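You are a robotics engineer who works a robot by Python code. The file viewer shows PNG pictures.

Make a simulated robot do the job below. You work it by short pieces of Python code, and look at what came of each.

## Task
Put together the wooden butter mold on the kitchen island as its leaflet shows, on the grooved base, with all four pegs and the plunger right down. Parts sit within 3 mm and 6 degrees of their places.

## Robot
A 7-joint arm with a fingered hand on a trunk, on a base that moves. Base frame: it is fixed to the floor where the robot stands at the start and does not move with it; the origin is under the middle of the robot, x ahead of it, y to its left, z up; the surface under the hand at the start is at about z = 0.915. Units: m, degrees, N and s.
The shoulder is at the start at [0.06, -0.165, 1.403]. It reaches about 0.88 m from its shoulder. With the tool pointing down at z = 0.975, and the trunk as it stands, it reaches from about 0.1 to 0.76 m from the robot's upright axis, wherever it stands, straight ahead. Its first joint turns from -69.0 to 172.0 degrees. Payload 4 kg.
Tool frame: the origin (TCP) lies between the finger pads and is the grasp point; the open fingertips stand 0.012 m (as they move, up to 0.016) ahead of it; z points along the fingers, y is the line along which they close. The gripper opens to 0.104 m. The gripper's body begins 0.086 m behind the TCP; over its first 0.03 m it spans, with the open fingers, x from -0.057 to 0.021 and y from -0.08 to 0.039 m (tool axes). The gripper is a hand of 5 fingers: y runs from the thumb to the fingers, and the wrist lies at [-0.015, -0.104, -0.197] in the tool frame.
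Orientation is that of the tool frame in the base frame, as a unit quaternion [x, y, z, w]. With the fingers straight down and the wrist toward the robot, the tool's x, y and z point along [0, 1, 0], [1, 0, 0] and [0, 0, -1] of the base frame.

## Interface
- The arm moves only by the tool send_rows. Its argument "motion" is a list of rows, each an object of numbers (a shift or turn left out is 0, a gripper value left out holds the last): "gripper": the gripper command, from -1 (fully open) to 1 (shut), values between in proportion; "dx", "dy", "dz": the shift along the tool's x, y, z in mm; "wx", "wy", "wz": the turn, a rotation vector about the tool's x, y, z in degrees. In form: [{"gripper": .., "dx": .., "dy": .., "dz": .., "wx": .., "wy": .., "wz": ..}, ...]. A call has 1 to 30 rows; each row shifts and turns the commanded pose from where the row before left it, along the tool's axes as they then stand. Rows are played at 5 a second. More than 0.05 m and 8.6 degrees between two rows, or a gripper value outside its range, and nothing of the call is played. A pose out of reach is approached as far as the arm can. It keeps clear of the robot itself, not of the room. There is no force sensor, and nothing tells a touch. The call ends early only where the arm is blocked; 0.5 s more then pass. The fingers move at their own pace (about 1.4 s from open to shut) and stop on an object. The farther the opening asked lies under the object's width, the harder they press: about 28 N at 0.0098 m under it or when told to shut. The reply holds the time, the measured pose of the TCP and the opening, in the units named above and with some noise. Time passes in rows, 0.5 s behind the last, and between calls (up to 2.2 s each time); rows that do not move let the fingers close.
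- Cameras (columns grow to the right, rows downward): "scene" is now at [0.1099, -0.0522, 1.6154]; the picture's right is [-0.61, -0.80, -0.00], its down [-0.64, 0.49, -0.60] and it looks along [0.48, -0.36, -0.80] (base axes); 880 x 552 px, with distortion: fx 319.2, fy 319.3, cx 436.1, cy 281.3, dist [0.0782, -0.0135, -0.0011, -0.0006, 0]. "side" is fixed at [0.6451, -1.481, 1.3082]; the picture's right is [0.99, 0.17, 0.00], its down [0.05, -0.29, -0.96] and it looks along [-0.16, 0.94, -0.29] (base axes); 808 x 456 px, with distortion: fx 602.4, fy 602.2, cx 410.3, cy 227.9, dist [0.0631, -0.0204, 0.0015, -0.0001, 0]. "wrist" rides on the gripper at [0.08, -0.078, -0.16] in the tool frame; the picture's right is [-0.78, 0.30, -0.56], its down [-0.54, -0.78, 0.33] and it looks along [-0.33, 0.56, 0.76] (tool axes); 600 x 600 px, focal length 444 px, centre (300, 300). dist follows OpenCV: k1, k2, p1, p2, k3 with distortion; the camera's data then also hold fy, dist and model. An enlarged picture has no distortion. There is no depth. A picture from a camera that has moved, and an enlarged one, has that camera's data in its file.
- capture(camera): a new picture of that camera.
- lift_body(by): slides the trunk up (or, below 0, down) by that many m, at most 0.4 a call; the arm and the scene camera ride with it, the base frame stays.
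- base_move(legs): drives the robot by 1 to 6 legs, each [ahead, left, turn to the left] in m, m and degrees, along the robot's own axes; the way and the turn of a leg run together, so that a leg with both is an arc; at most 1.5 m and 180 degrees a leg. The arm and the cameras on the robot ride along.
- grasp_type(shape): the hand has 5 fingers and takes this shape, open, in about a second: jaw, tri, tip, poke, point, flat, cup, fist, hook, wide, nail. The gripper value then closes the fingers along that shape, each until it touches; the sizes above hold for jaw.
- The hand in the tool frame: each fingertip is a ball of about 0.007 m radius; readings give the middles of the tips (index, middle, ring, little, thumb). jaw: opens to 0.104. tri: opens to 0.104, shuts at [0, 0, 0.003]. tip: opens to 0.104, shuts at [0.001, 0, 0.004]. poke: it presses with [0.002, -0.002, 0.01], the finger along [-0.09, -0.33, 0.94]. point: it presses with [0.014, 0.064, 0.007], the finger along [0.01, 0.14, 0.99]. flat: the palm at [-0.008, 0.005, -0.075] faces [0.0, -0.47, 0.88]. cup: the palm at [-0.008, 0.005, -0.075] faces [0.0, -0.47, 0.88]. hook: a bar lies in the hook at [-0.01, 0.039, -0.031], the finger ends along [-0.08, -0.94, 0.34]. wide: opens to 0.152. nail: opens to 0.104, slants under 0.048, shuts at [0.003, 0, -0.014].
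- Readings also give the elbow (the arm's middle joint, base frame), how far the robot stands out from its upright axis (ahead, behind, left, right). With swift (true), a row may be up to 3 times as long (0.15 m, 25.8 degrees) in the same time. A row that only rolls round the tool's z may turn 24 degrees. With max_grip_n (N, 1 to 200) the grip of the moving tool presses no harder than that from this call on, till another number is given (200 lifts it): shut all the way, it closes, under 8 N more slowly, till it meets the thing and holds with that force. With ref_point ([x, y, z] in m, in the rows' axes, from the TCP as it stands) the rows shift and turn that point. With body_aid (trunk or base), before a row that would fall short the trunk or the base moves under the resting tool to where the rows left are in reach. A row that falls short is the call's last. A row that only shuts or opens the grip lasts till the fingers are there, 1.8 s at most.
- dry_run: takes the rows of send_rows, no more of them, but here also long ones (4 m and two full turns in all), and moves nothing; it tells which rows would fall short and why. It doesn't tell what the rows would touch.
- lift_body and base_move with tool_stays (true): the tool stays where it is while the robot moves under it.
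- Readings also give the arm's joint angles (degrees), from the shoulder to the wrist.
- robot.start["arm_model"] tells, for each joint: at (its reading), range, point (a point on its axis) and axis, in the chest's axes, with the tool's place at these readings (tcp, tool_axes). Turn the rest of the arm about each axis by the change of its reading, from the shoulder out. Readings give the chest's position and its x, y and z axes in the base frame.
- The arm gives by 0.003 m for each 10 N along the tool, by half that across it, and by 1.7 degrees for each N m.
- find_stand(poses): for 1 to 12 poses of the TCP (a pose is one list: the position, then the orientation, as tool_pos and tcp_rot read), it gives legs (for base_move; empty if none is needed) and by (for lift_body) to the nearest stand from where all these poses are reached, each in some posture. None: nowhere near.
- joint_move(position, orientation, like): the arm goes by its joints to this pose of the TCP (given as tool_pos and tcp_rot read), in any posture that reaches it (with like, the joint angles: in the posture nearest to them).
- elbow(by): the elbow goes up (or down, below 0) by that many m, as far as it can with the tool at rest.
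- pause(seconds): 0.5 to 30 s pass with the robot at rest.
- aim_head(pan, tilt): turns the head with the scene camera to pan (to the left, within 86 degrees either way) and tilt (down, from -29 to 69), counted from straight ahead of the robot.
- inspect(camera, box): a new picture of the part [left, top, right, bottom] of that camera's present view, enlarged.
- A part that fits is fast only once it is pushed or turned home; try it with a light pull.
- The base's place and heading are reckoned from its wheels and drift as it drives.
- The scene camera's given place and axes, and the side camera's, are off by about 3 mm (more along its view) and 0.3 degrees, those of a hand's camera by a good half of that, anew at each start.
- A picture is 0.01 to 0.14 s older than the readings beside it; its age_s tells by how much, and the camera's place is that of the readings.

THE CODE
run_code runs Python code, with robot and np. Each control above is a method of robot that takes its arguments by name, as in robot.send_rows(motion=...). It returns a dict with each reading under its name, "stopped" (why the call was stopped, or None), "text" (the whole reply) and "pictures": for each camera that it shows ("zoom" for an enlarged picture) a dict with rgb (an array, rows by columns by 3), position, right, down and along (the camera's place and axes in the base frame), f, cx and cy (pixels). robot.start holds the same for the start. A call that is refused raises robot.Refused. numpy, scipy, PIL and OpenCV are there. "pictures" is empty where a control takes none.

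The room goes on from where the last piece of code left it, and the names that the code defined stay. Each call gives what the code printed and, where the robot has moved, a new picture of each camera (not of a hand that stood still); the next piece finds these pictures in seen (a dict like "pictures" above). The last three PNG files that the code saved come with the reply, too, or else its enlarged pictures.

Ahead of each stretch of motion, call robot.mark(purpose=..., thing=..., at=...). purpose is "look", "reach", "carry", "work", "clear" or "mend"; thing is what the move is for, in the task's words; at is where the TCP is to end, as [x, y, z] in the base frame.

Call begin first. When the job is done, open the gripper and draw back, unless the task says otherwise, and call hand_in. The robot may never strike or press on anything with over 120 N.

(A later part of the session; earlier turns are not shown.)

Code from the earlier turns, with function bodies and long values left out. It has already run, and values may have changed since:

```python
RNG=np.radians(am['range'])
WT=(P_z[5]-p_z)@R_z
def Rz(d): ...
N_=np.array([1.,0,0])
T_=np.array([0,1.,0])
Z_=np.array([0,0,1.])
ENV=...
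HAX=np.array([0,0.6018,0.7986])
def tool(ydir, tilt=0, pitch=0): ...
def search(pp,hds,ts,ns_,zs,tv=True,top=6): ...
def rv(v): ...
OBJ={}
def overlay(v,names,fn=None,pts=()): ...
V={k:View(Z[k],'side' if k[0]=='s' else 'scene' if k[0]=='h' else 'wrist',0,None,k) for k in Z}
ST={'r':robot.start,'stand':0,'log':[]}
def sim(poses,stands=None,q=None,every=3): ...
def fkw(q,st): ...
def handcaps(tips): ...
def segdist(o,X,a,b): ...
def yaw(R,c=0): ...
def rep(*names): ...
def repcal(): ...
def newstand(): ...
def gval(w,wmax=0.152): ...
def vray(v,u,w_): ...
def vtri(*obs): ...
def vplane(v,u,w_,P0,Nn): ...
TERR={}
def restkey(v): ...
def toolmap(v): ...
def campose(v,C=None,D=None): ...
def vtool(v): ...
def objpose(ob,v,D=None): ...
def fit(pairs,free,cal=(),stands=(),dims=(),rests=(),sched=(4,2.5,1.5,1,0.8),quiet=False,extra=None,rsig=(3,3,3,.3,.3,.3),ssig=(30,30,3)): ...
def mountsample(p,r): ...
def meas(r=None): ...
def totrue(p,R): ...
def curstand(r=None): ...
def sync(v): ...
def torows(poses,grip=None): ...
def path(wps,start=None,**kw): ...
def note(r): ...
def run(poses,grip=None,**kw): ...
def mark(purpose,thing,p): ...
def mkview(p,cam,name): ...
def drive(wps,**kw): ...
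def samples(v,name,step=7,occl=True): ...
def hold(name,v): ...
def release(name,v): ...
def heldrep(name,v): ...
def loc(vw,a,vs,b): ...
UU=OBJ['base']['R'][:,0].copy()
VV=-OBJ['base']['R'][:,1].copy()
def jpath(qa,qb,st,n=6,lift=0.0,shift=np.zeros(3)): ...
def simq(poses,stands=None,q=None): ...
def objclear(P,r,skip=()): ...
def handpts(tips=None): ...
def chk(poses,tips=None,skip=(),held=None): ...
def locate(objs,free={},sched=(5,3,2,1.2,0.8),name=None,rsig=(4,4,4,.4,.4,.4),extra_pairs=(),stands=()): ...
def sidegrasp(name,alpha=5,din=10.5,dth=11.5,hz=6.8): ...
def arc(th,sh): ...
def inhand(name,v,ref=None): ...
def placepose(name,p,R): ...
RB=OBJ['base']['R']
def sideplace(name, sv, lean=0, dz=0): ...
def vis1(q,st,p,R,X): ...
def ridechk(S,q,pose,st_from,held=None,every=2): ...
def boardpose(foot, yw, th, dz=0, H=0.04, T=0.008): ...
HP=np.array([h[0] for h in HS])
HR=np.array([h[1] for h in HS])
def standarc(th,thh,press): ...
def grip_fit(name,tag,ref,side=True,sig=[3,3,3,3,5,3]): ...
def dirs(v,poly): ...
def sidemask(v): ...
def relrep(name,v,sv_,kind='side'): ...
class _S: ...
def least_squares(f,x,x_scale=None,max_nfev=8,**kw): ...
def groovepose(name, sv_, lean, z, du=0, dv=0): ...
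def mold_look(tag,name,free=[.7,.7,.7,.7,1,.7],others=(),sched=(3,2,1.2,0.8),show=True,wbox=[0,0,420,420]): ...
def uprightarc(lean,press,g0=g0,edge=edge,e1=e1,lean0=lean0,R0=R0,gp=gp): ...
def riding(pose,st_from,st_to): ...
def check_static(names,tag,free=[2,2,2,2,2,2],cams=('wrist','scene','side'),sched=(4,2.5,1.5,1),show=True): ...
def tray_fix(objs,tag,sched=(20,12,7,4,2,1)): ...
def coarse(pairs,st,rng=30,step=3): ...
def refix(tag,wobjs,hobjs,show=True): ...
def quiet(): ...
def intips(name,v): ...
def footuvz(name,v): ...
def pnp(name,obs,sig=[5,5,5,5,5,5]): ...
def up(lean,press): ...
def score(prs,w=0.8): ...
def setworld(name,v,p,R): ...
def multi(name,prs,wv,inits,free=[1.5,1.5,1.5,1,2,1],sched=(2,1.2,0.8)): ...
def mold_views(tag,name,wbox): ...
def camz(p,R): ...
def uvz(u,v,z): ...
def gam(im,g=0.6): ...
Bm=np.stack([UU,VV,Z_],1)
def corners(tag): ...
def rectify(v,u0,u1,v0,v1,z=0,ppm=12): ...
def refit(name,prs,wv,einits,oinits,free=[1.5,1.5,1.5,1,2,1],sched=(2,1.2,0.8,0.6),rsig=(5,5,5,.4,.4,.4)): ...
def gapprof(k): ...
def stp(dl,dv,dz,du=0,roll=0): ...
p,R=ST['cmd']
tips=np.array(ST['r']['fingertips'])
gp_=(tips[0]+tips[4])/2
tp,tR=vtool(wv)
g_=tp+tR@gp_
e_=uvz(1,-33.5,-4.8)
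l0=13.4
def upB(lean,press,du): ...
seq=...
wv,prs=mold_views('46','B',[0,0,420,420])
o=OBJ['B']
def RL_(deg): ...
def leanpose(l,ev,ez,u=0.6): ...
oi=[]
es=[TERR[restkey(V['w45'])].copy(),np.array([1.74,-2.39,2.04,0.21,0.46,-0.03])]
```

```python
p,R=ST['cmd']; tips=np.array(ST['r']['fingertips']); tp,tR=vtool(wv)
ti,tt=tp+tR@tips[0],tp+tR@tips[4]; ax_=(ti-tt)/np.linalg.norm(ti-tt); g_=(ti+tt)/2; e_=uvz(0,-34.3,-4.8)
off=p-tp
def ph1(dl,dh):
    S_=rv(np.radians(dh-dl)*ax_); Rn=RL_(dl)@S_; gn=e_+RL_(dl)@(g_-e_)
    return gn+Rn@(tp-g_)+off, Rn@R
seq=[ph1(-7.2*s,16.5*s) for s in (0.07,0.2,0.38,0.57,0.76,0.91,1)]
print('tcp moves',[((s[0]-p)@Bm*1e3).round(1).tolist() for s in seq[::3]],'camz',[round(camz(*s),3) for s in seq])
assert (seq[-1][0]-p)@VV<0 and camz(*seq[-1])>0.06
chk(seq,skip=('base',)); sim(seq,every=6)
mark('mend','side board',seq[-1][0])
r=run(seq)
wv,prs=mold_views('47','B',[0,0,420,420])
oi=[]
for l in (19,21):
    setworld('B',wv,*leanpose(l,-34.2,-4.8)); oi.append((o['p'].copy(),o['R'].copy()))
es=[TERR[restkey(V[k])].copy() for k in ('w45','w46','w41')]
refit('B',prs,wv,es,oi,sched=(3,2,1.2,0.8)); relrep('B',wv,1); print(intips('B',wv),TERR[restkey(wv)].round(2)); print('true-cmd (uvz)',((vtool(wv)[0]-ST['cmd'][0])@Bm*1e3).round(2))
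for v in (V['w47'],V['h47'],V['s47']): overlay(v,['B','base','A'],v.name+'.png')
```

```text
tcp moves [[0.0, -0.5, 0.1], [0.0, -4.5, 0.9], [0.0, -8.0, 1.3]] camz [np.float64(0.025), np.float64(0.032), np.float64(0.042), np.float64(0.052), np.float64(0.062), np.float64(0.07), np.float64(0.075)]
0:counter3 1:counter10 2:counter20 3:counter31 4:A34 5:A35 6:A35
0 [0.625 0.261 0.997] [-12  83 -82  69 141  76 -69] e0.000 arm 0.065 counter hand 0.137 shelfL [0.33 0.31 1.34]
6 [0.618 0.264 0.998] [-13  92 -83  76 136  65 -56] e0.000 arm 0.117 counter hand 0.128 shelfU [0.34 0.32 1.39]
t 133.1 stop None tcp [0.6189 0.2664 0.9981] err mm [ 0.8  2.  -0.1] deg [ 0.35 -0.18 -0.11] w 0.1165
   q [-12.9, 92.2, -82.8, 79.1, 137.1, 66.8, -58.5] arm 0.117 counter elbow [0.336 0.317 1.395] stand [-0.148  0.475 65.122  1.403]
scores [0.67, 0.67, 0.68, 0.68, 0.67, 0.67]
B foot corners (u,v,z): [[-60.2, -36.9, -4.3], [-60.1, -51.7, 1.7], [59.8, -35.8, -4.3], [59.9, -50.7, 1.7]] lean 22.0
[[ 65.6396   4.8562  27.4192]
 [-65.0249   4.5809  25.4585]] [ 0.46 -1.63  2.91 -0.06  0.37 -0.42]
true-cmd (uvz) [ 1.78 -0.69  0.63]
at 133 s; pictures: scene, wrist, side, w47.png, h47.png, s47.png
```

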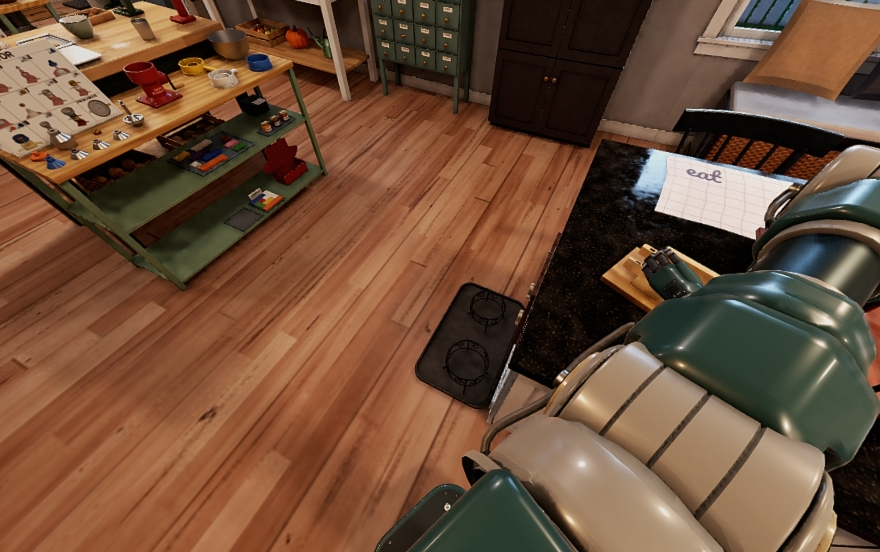

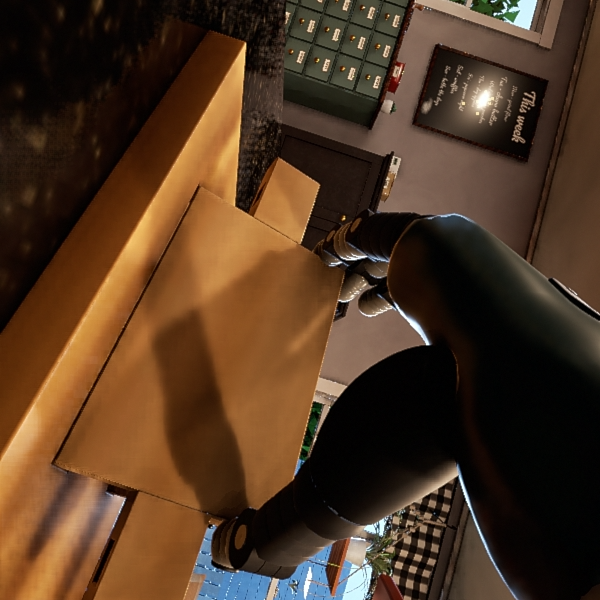

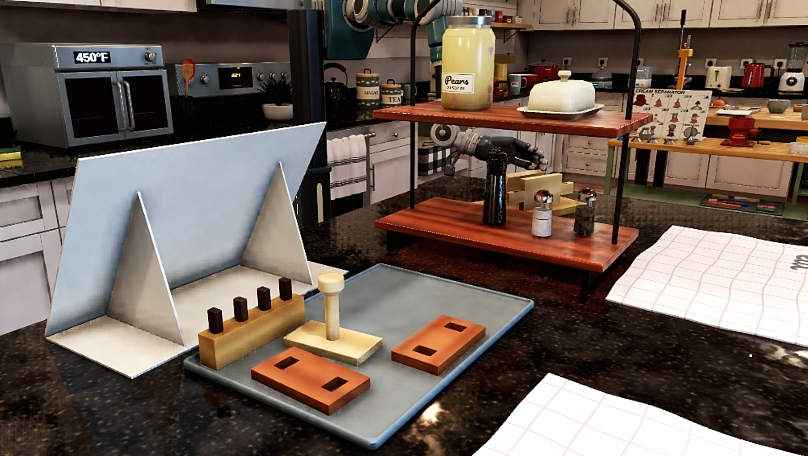

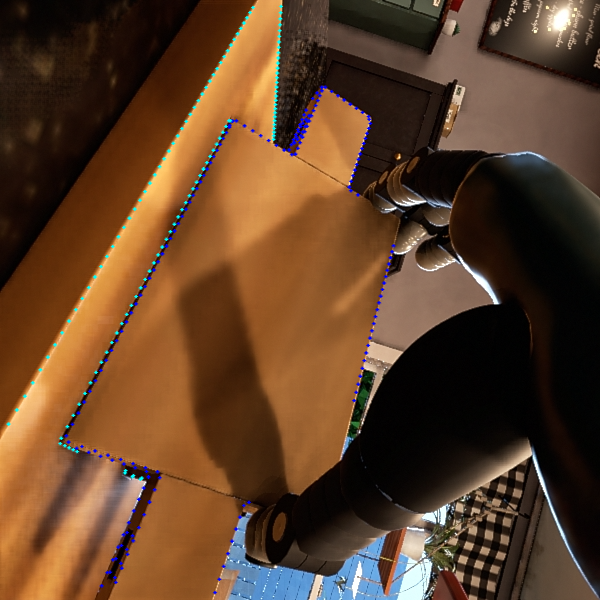

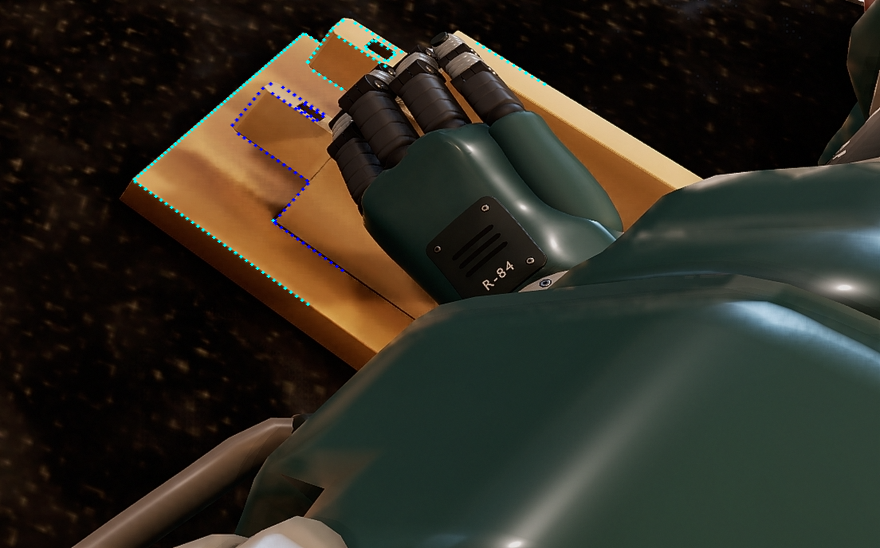

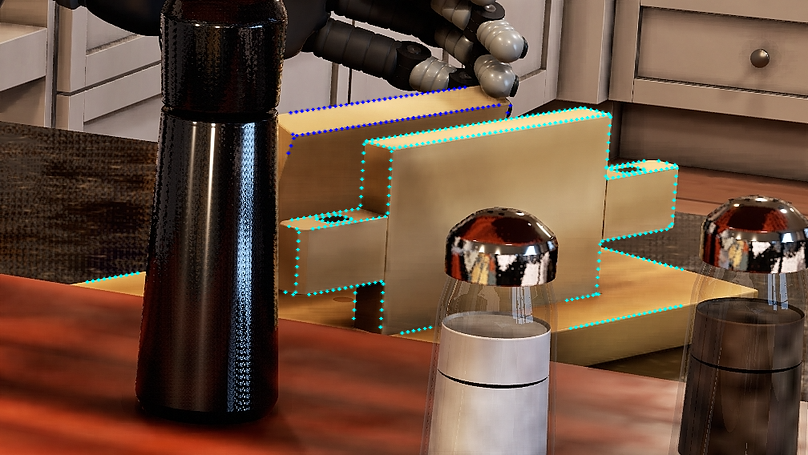

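```python
p,R=ST['cmd']; eC=uvz(0,-36.35,-4.9); lC=22.0; yawfix=rv(np.radians(0.5)*Z_)
if (yawfix@(-UU))@VV<0: yawfix=yawfix.T       # right end goes to +v
pf=p+[0,0,0.0011]
def ph2(l,z,over,f=1.0,du=-0.2):
    ev=-31.55+z*np.tan(np.radians(l))+over; e=uvz(du,-36.35+(ev+36.35)*f,z); Rr=RL_(l-lC)@(yawfix if f>0.5 else np.eye(3))
    return e+Rr@(pf-eC),Rr@R
seq=[ph2(22,-3.6,0,0.1),ph2(21.5,-3.2,0.3,0.55),ph2(20,-3.2,0.5),ph2(18,-3.2,0.7),ph2(16.3,-3.2,0.8)]
print('tcp moves',[((s[0]-p)@Bm*1e3).round(1).tolist() for s in seq],'camz',[round(float(camz(*s)),3) for s in seq])
mark('mend','side board',seq[-1][0])
r=run(seq,max_grip_n=20)
wv,prs=mold_views('48','B',[0,0,420,420])
oi=[(o['p'].copy(),o['R'].copy())]
setworld('B',wv,*leanpose(17,-32.6,-3.2)); oi.append((o['p'].copy(),o['R'].copy()))
es=[TERR[restkey(V[k])].copy() for k in ('w45','w47','w41')]
refit('B',prs,wv,es,oi,sched=(3,2,1.2,0.8)); relrep('B',wv,1); print(intips('B',wv),TERR[restkey(wv)].round(2)); print('true-cmd (uvz)',((vtool(wv)[0]-ST['cmd'][0])@Bm*1e3).round(2))
corners('g'); gapprof('hz1g')
```

```text
tcp moves [[-0.2, 0.3, 2.4], [-0.1, 1.6, 2.9], [-0.1, 1.7, 3.3], [-0.1, -0.4, 3.8], [-0.1, -2.3, 4.1]] camz [0.077, 0.076, 0.072, 0.066, 0.061]
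t 134.9 stop None tcp [0.6153 0.2662 1.0029] err mm [-0.7  1.   0.7] deg [-0.04 -0.28  0.13] w 0.114
   q [-12.9, 90.1, -82.7, 78.7, 138.7, 72.4, -64.0] arm 0.102 counter elbow [0.334 0.314 1.383] stand [-0.148  0.475 65.022  1.403]
scores [0.72, 0.72, 0.72, 0.72, 0.72, 0.72]
B foot corners (u,v,z): [[-60.0, -33.3, -2.3], [-60.3, -48.4, 3.0], [60.0, -35.7, -2.7], [59.7, -50.8, 2.6]] lean 19.5
[[ 64.5987   5.8535  28.9375]
 [-65.0781   6.1238  25.899 ]] [ 1.93 -1.77  1.56  0.03  0.2  -0.53]
true-cmd (uvz) [ 0.68 -0.21  0.03]
hz1g 67 64 62 60 58 57 59 62 63 54 37 19 8 4 3 4 8 17 32 51 68 79 81 79 76 74 74 75 76 77 77 77 78 78 78 79 79 79 80 80 81 81 82 82 83
at 135 s; pictures: scene, wrist, side, wz1g.png, hz1g.png, wz2g.png
```

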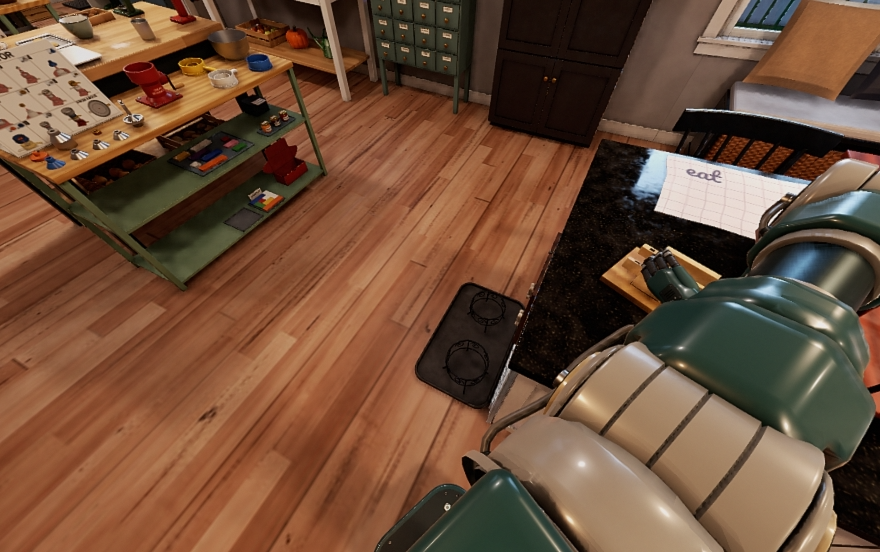

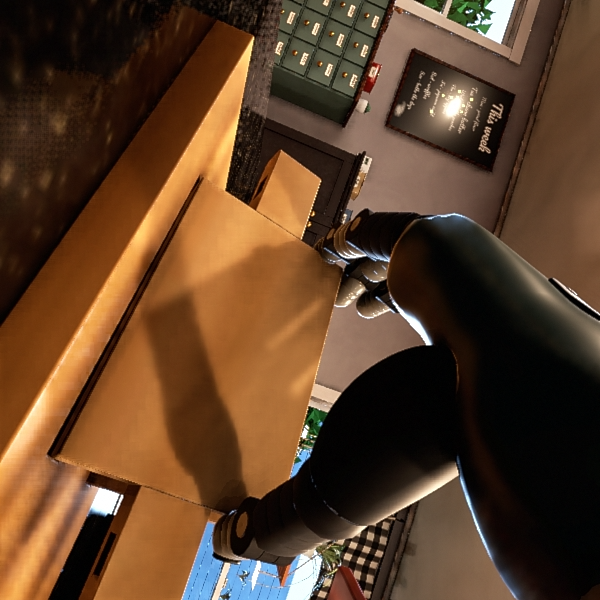

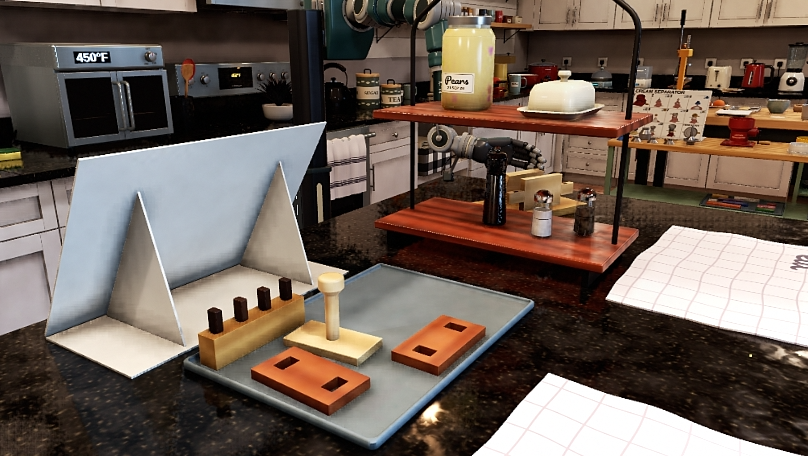

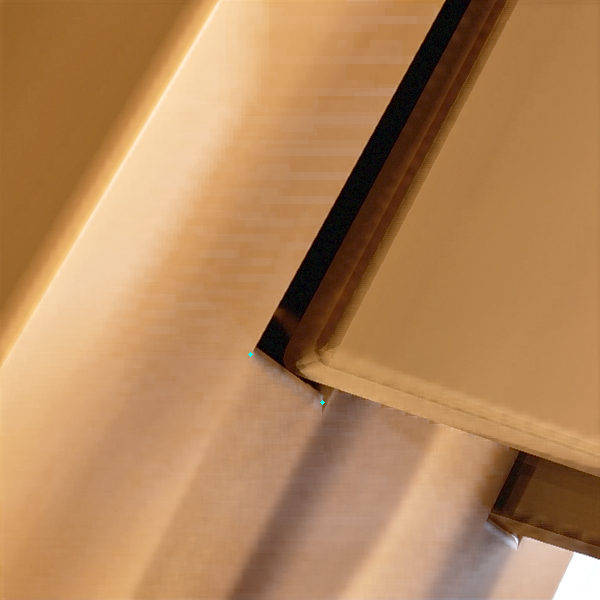

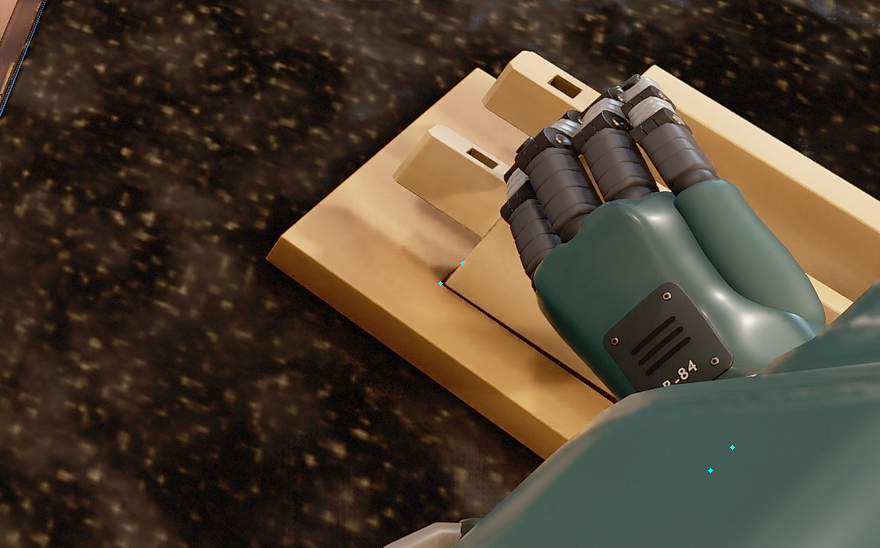

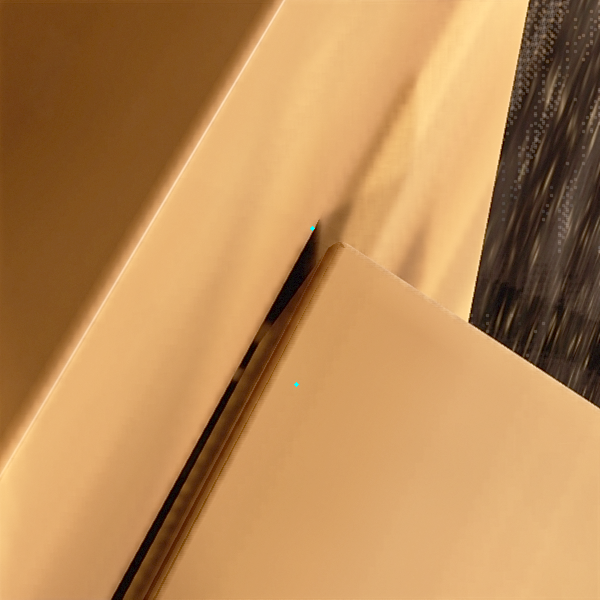

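```python
p,R=ST['cmd']; lC=19.5; eC=uvz(-60,-32.4,-2.5)
def yawR(d):   # +d: the left (+u) end goes to +v
    a=rv(np.radians(d)*Z_); return a if (a@UU)@VV*d>=0 else a.T
def ph3(l,z,y,over=0,du=0):
    ev=-31.5+z*np.tan(np.radians(l))+over; Rr=RL_(l-lC)@yawR(y)
    return uvz(-60+du,ev,z)+Rr@(p-eC),Rr@R
seq=[ph3(19.2,-2.5,0.45),ph3(18,-2.6,1.0),ph3(16.5,-2.8,1.25),ph3(15,-2.9,1.3)]
print('tcp moves',[((s[0]-p)@Bm*1e3).round(1).tolist() for s in seq],'camz',[round(float(camz(*s)),3) for s in seq])
mark('mend','side board',seq[-1][0])
r=run(seq)
wv,prs=mold_views('49','B',[0,0,420,420])
oi=[(o['p'].copy(),o['R'].copy())]
setworld('B',wv,*leanpose(15,-33.3,-2.9)); oi.append((o['p'].copy(),o['R'].copy()))
es=[TERR[restkey(V[k])].copy() for k in ('w45','w48','w41')]
refit('B',prs,wv,es,oi,sched=(3,2,1.2,0.8)); relrep('B',wv,1); print(intips('B',wv),TERR[restkey(wv)].round(2)); print('true-cmd (uvz)',((vtool(wv)[0]-ST['cmd'][0])@Bm*1e3).round(2))
corners('h'); gapprof('hz1h')
```

```text
tcp moves [[-0.1, 0.1, 0.1], [-0.2, -0.9, 0.2], [-0.2, -2.5, 0.2], [-0.2, -4.2, 0.3]] camz [0.06, 0.056, 0.051, 0.047]
t 136.0 stop None tcp [0.6115 0.2666 1.0038] err mm [-0.4 -0.1  1.3] deg [-0.06 -0.1   0.17] w 0.1133
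   q [-12.4, 88.2, -82.1, 78.9, 141.2, 76.4, -69.0] arm 0.088 counter elbow [0.333 0.313 1.372] stand [-0.148  0.475 65.122  1.402]
scores [0.64, 0.65, 0.64, 0.65, 0.64, 0.65]
B foot corners (u,v,z): [[-59.9, -32.4, -4.0], [-59.8, -47.9, -0.2], [60.1, -31.2, -4.0], [60.2, -46.8, -0.2]] lean 13.5
[[ 65.0582   4.9003  29.5771]
 [-64.3933   3.72    26.8642]] [ 3.07 -1.01  0.66  0.07  0.18 -0.23]
true-cmd (uvz) [ 0.94  1.18 -0.25]
hz1h 80 80 79 78 75 76 83 92 94 82 56 28 11 5 4 4 4 3 4 9 21 39 57 69 72 70 66 64 65 66 67 67 67 67 68 68 68 68 69 69 70 70 70 70 71
at 136 s; pictures: scene, wrist, side, wz1h.png, hz1h.png, wz2h.png
```

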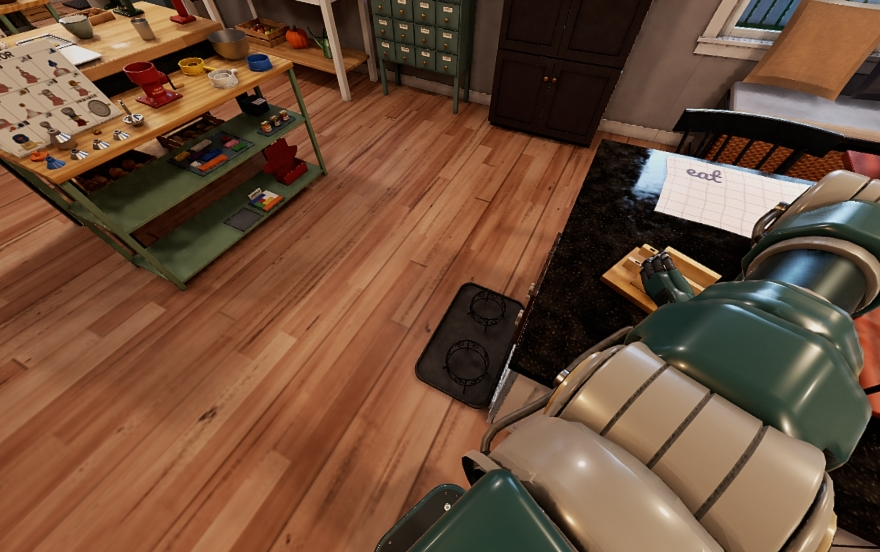

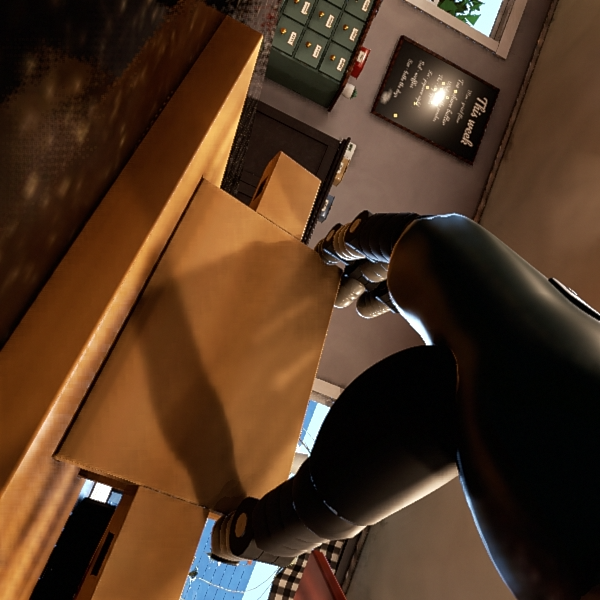

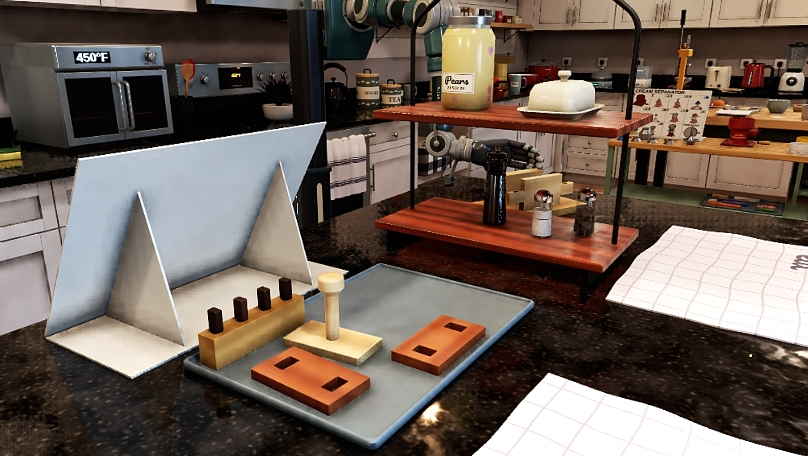

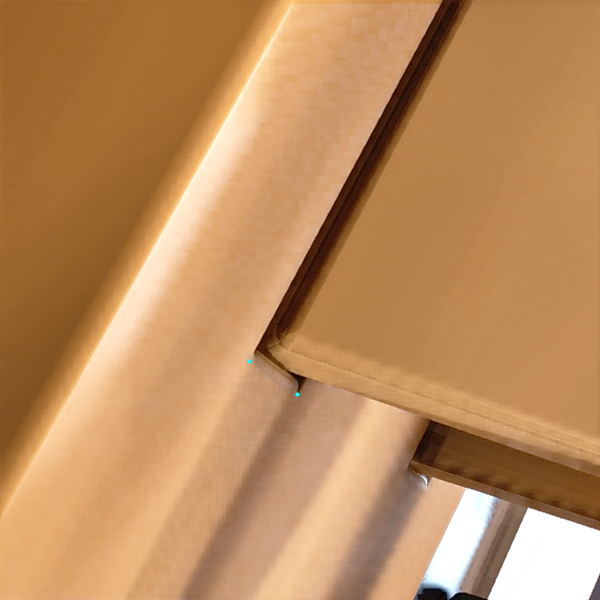

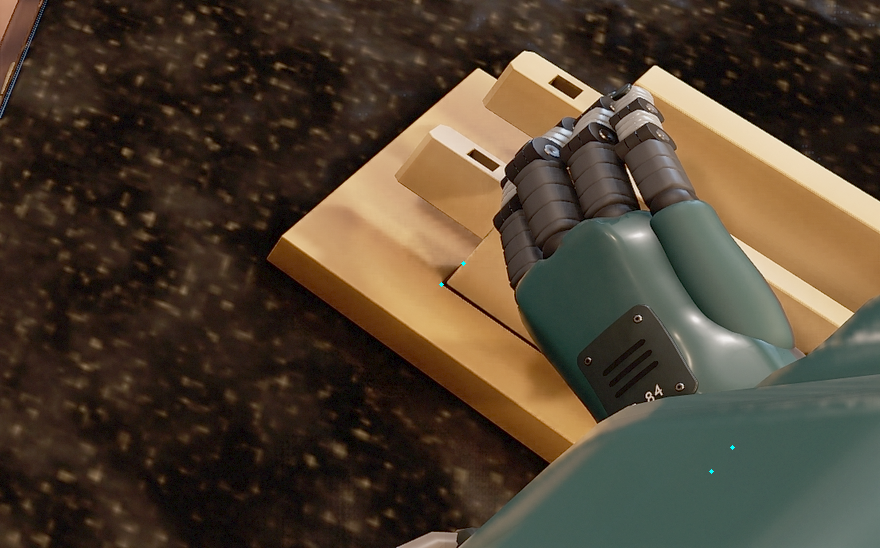

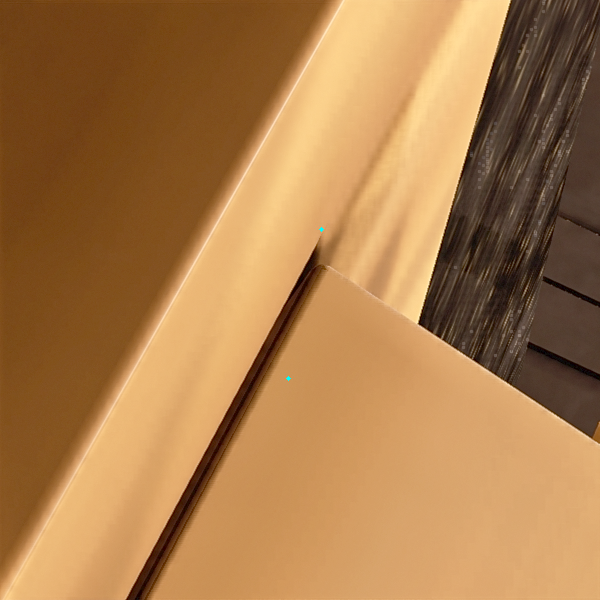

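```python
p,R=ST['cmd']; lC=14.0; eC=uvz(0,-31.5-3.8*np.tan(np.radians(14)),-3.8)
def ph4(l,z,over=0):
    ev=-31.5+z*np.tan(np.radians(l))+over; Rr=RL_(l-lC)@yawR(-0.15)
    return uvz(0,ev,z)+Rr@(p-eC),Rr@R
seq=[ph4(13.3,-4.1,0.2),ph4(11.5,-4.5,0.2),ph4(9.5,-5.0,0.1),ph4(7.8,-5.6,0)]
print('tcp moves',[((s[0]-p)@Bm*1e3).round(1).tolist() for s in seq],'camz',[round(float(camz(*s)),3) for s in seq])
assert (seq[-1][0]-p)@VV<0 and camz(*seq[-1])>0.023
mark('carry','side board',seq[-1][0])
r=run(seq)
wv,prs=mold_views('50','B',[0,0,420,420])
oi=[(o['p'].copy(),o['R'].copy())]
setworld('B',wv,*leanpose(8,-33,-5)); oi.append((o['p'].copy(),o['R'].copy()))
es=[TERR[restkey(V[k])].copy() for k in ('w45','w48','w49')]
refit('B',prs,wv,es,oi,sched=(3,2,1.2,0.8)); relrep('B',wv,1); print(intips('B',wv),TERR[restkey(wv)].round(2)); print('true-cmd (uvz)',((vtool(wv)[0]-ST['cmd'][0])@Bm*1e3).round(2))
corners('i'); gapprof('hz1i')
```

```text
tcp moves [[0.0, -0.7, -0.2], [0.0, -2.9, -0.5], [0.0, -5.5, -1.0], [0.0, -7.6, -1.6]] camz [0.044, 0.038, 0.032, 0.026]
t 137.3 stop None tcp [0.6038 0.2712 1.0009] err mm [-1.1  1.5 -0. ] deg [ 0.07 -0.19  0.23] w 0.1138
   q [-12.1, 84.5, -81.6, 76.9, 141.9, 82.5, -74.2] arm 0.064 counter elbow [0.329 0.311 1.351] stand [-0.148  0.475 65.122  1.403]
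scores [0.7, 0.7, 0.7, 0.7, 0.59, 0.6]
B foot corners (u,v,z): [[-60.0, -34.0, -4.8], [-60.0, -49.8, -2.3], [60.0, -33.6, -4.9], [60.0, -49.4, -2.4]] lean 8.9
[[ 65.4559   5.2759  29.0833]
 [-64.2192   6.104   25.6301]] [ 1.92 -1.46  2.12  0.19  0.35 -0.28]
true-cmd (uvz) [ 1.26 -0.94 -0.2 ]
hz1i 68 67 66 65 63 63 65 66 65 58 48 37 32 32 35 38 40 40 42 43 45 46 47 48 49 50 51 52 52 53 53 54 54 55 56 56 57 58 58 59 60 61 63 63 64
at 137 s; pictures: scene, wrist, side, wz1i.png, hz1i.png, wz2i.png
```

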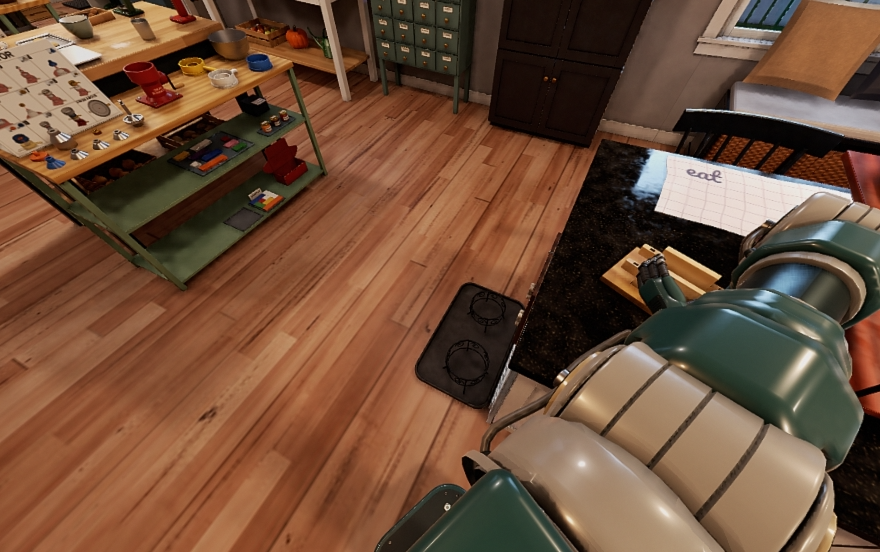

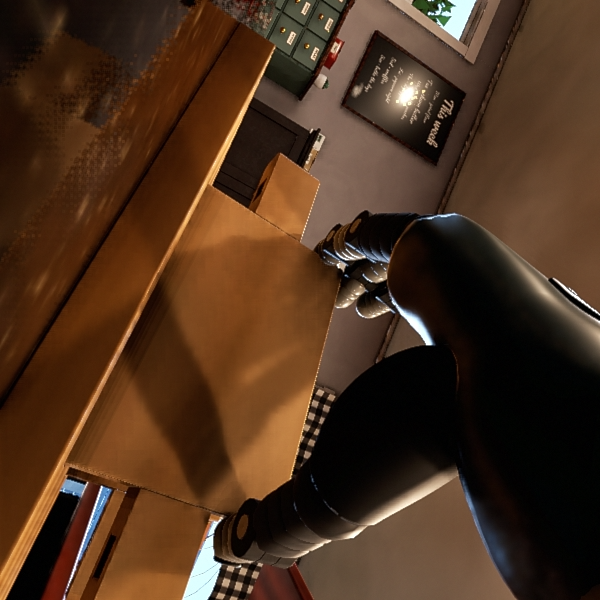

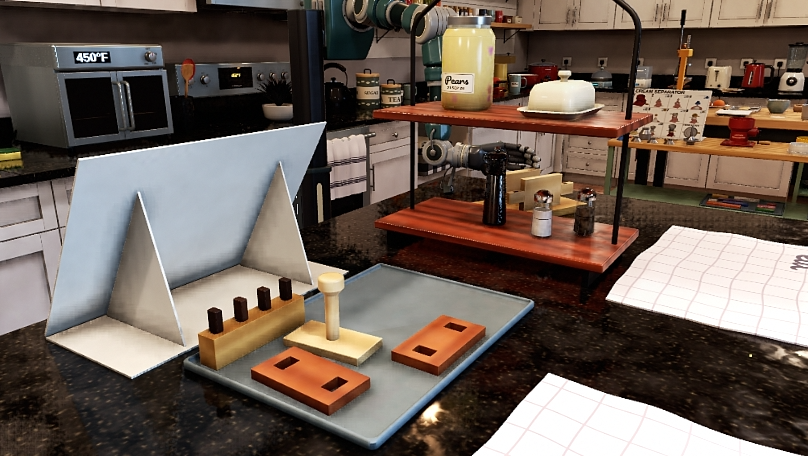

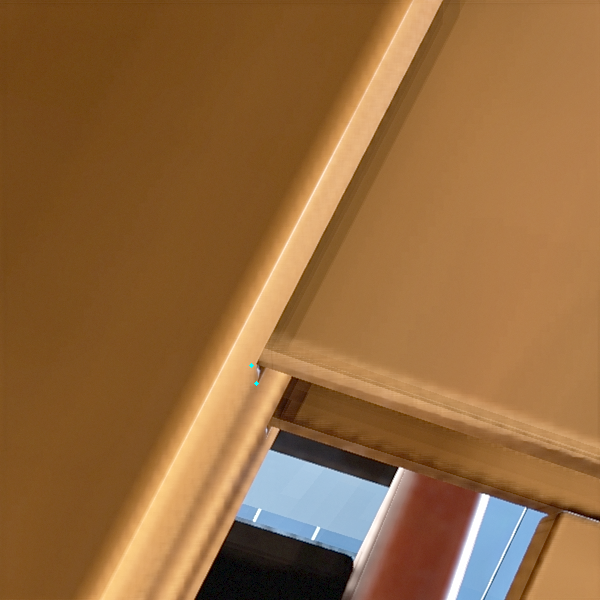

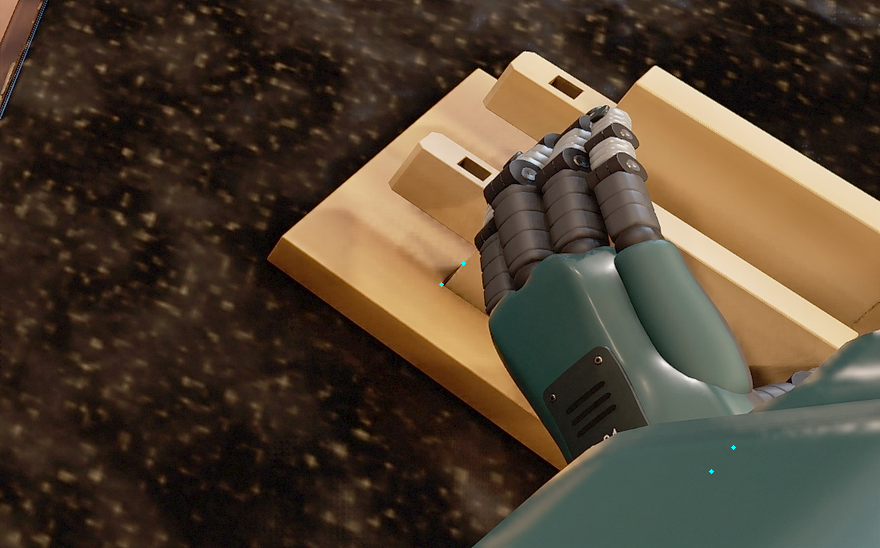

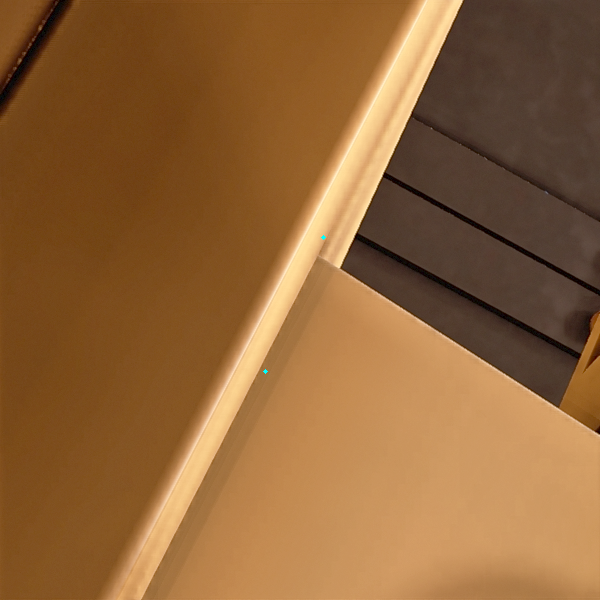

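```python
p,R=ST['cmd']; tips=np.array(ST['r']['fingertips']); print((tips*1e3).round(1).tolist()); tp,tR=vtool(wv)
g_=tp+tR@(tips[0]+tips[4])/2; e_=uvz(0,-33.8,-4.9); l0=8.9
def upB(lean,press): return p+RL_(lean-l0)@(g_-e_)-(g_-e_)-[0,0,press/1e3],R
seq=[upB(8.3,0.6),upB(6.6,0.9),upB(4.4,1.0),upB(2.2,1.1),upB(0.6,1.2)]
print([((s[0]-p)@Bm*1e3).round(1).tolist() for s in seq],camz(*seq[-1]))
assert (seq[-1][0]-p)@VV<-0.005 and camz(*seq[-1])>0.0225
mark('work','side board',seq[-1][0])
r=run(seq,max_grip_n=11)
wv,prs=mold_views('51','B',[0,0,420,420])
oi=[]
for l in (0,2):
    setworld('B',wv,*leanpose(l,-33,-5,0)); oi.append((o['p'].copy(),o['R'].copy()))
es=[TERR[restkey(V[k])].copy() for k in ('w45','w50','w49')]
refit('B',prs,wv,es,oi,sched=(3,2,1.2,0.8)); relrep('B',wv,1); print(intips('B',wv),TERR[restkey(wv)].round(2)); print('true-cmd (uvz)',((vtool(wv)[0]-ST['cmd'][0])@Bm*1e3).round(2))
for v in (V['w51'],V['h51'],V['s51']): overlay(v,['B','base','A'],v.name+'.png')
```

```text
[[6.8, 70.1, -3.3], [-11.0, 57.7, 2.3], [-27.6, 61.7, 0.3], [-43.4, 59.7, -21.0], [0.2, -59.4, 0.5]]
[[0.0, -0.7, -0.6], [0.0, -2.8, -1.1], [0.0, -5.4, -1.5], [0.0, -8.0, -1.9], [-0.0, -9.9, -2.4]] 0.023584121031572147
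t 138.7 stop None tcp [0.5968 0.2752 0.9993] err mm [1.  1.7 0.8] deg [ 0.2  -0.3   0.46] w 0.1148
   q [-12.2, 84.4, -81.5, 78.4, 141.8, 83.8, -75.1] arm 0.062 counter elbow [0.328 0.31  1.35 ] stand [-0.148  0.475 65.022  1.403]
scores [0.65, 0.65, 0.59, 0.58, 0.59, 0.58]
B foot corners (u,v,z): [[-60.1, -32.6, -5.1], [-59.9, -48.6, -5.0], [59.9, -31.5, -5.4], [60.1, -47.5, -5.3]] lean 0.3
[[ 65.6975   5.1762  29.4725]
 [-66.0513   4.9698  26.6096]] [ 1.89 -1.95  2.28  0.15  0.4  -0.2 ]
true-cmd (uvz) [1.69 1.09 0.76]
at 139 s; pictures: scene, wrist, side, w51.png, h51.png, s51.png
```

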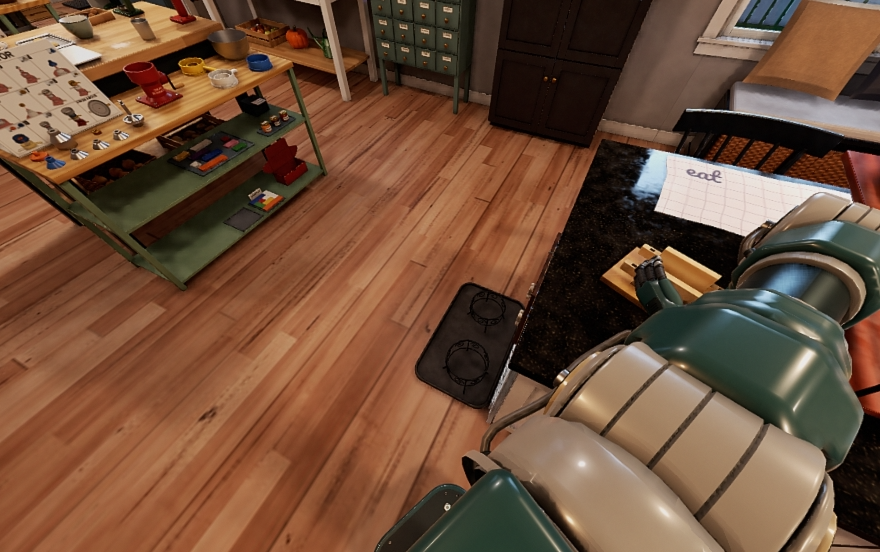

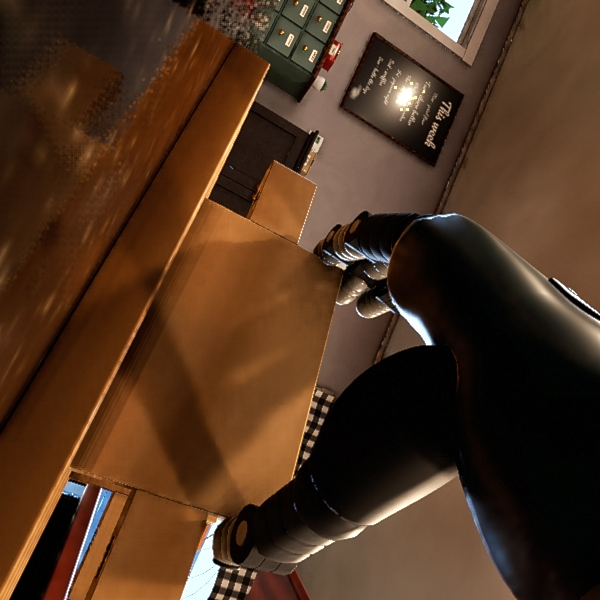

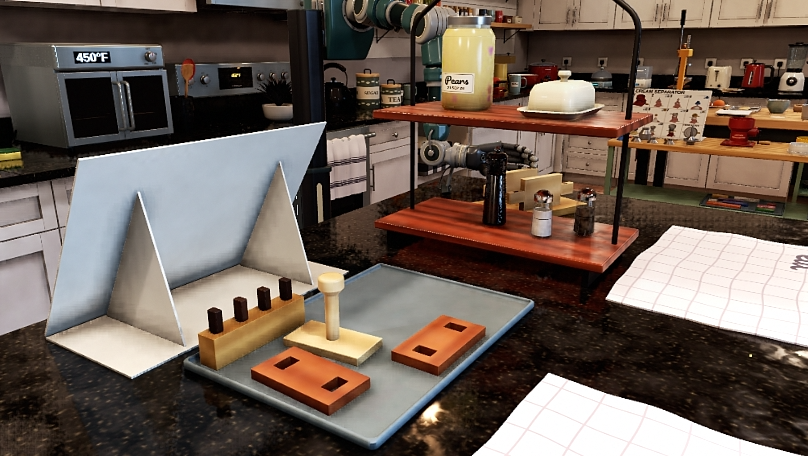

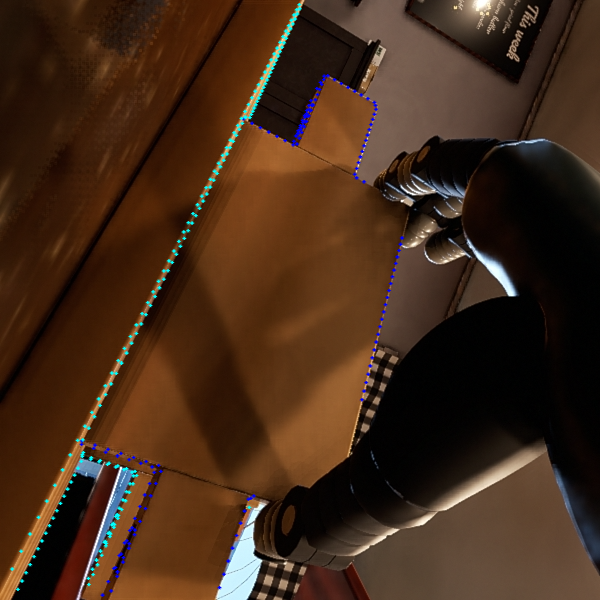

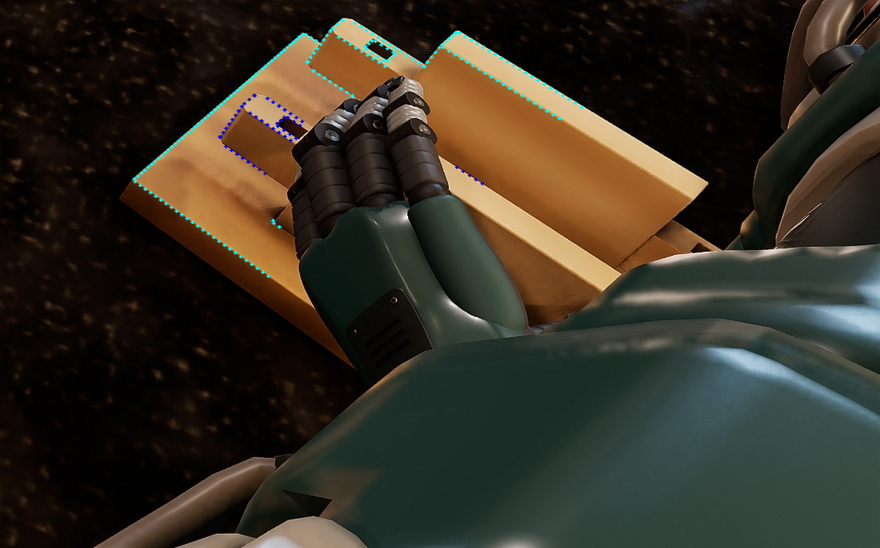

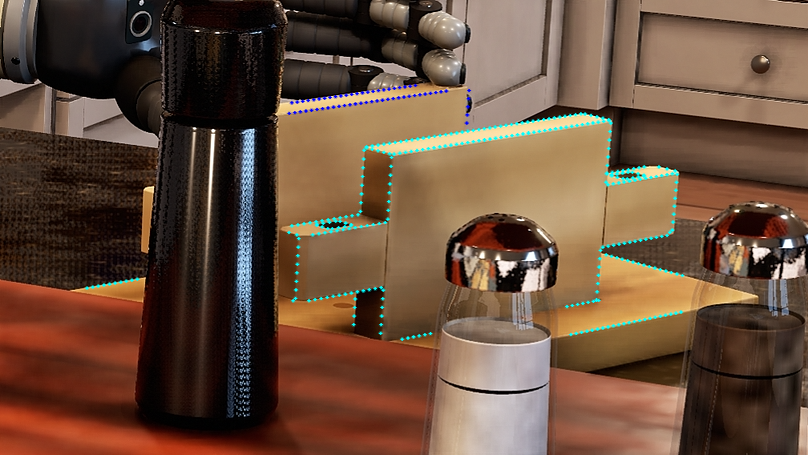

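```python
print(list(ENV.keys())); print(np.degrees(RNG).round().tolist()); print(HP,HR,WT,HAX)
for k in ('E1','E2','P','k0','k3'): print(k,OBJ[k]['p'],OBJ[k]['R'].round(3).tolist())
import time
def top(p,y,tilt=0,pitch=0): return np.array(p,float),tool(y,tilt,pitch)
pE1=top([0.842,-0.472,0.927],-T_); pE2=top([0.741,-0.615,0.927],N_); pk0=top([0.6075,-0.534,0.987],-T_); pk3=top([0.6075,-0.654,0.987],-T_); pP=top([0.703,-0.5476,1.005],Rz(5.4)@N_)
t0=time.time()
for nm,pp in (('E1',[pE1]),('E2',[pE2]),('pegs',[pk0,pk3]),('P',[pP])):
    print(nm); search(pp,[0,30,60,90],[-0.6,-0.45,-0.3,-0.15],[0],[1.403,1.5],tv=False,top=5)
print(time.time()-t0)
```

```text
['counter', 'leaflet', 'strut', 'shelfU', 'shelfL', 'frame', 'mills', 'jar']
[[-66.0, 170.0], [-23.0, 147.0], [-147.0, 147.0], [2.0, 144.0], [-164.0, 164.0], [-115.0, 115.0], [-172.0, 172.0]]
[[-0.015  -0.1044 -0.1973]
 [-0.015  -0.0743 -0.1574]
 [-0.015  -0.0532 -0.1294]
 [ 0.0849 -0.0864 -0.1714]
 [ 0.0358 -0.0787 -0.1623]
 [-0.04   -0.02   -0.105 ]
 [-0.04    0.005  -0.09  ]
 [-0.04    0.03   -0.08  ]
 [-0.017  -0.02   -0.105 ]
 [-0.017   0.005  -0.09  ]
 [-0.017   0.03   -0.08  ]
 [ 0.006  -0.02   -0.105 ]
 [ 0.006   0.005  -0.09  ]
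 [ 0.006   0.03   -0.08  ]
 [ 0.003  -0.04   -0.08  ]
 [ 0.     -0.052  -0.05  ]
 [-0.048   0.062  -0.045 ]
 [-0.03    0.062  -0.045 ]
 [-0.011   0.062  -0.045 ]
 [ 0.008   0.062  -0.045 ]] [0.062 0.046 0.04  0.019 0.012 0.02  0.02  0.02  0.02  0.02  0.02  0.02  0.02  0.02  0.02  0.013 0.011 0.011 0.011 0.011] [-0.015  -0.1044 -0.1973] [0.     0.6018 0.7986]
E1 [ 0.8241 -0.4719  0.9297] [[-0.002, -0.0, 1.0], [1.0, -0.0, 0.002], [0.0, 1.0, 0.0]]
E2 [ 0.741  -0.6327  0.9298] [[0.999, 0.0, -0.053], [-0.053, 0.0, -0.999], [0.0, 1.0, 0.0]]
P [ 0.7031 -0.5476  0.9231] [[0.996, -0.093, 0.0], [0.093, 0.996, 0.0], [0.0, 0.0, 1.0]]
k0 [ 0.6075 -0.534   0.963 ] [[0.0, -1.0, 0.0], [1.0, 0.0, 0.0], [0.0, 0.0, 1.0]]
k3 [ 0.6075 -0.654   0.963 ] [[0.0, -1.0, 0.0], [1.0, 0.0, 0.0], [0.0, 0.0, 1.0]]
E1
0.079 [ 0.1  -0.45 90.    1.4 ] [  23   84 -112   44  -48   54  -54] D0.117 V0.000 [ 0.6  -0.38  1.35]
0.060 [ 0.1 -0.3 90.   1.4] [151 101  98  36 -22  45 -75] D0.101 V0.000 [ 0.59 -0.28  1.33]
0.038 [ 0.1 -0.6 90.   1.4] [  50   71 -132   27  -49   70  -51] D0.080 V0.000 [ 0.58 -0.45  1.31]
E2
0.097 [ 0.1  -0.45 90.    1.4 ] [ 128   95  102   83  -43  -50 -124] D0.077 V0.000 [ 0.6  -0.43  1.37]
0.093 [ 0.1  -0.45 90.    1.5 ] [ -25   71 -101   64  -38  -44 -125] D0.073 V0.000 [ 0.58 -0.45  1.38]
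0.088 [ 0.1 -0.3 90.   1.4] [116 117 108  54 121  52  72] D0.068 V0.000 [ 0.56 -0.39  1.32]
0.085 [ 0.1 -0.6 90.   1.4] [ -38   98  -73   96  -24  -40 -146] D0.076 V0.000 [ 0.6  -0.52  1.42]
0.076 [ 0.02 -0.6  60.    1.5 ] [  53   70 -124   64   15  -23  139] D0.059 V0.000 [ 0.52 -0.7   1.41]
pegs
0.048 [ 0.02 -0.45 60.    1.4 ] [ -24   96  -23  100 -104   78  -13] D0.028 V0.000 [ 0.5  -0.63  1.42]
0.048 [ 0.02 -0.3  60.    1.4 ] [  -4  107  -68   98 -100   51  -21] D0.028 V0.000 [ 0.49 -0.49  1.48]
0.048 [ 0.1 -0.6 90.   1.4] [-48 122 -43 111 -64  32  -4] D0.028 V0.000 [ 0.56 -0.41  1.5 ]
0.048 [ 0.02 -0.45 60.    1.5 ] [  33   80  -84   86 -111   75  -13] D0.028 V0.000 [ 0.5  -0.61  1.43]
0.048 [ 0.1  -0.45 90.    1.4 ] [  65  126 -132  114 -111   64   -5] D0.028 V0.000 [ 0.55 -0.57  1.47]
P
0.058 [ 0.02 -0.6  60.    1.4 ] [ -19   97  -26  100 -145   41  -74] D0.038 V0.000 [ 0.5  -0.78  1.43]
0.058 [ 0.02 -0.45 60.    1.4 ] [ 35 107 -92  98  20 -23 114] D0.038 V0.000 [ 0.46 -0.69  1.47]
0.058 [ 0.02 -0.45 60.    1.5 ] [-40  94 -32  86  -8 -23 151] D0.038 V0.000 [ 0.5  -0.63  1.5 ]
0.058 [ 0.02 -0.6  60.    1.5 ] [  9  80 -53  87  25 -41 103] D0.038 V0.000 [ 0.49 -0.78  1.43]
0.058 [ 0.1 -0.6 90.   1.4] [  64  128 -127  114   12  -38  129] D0.038 V0.000 [ 0.54 -0.72  1.48]
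0.39661717414855957
at 139 s; pictures: none, as the robot has not moved
```

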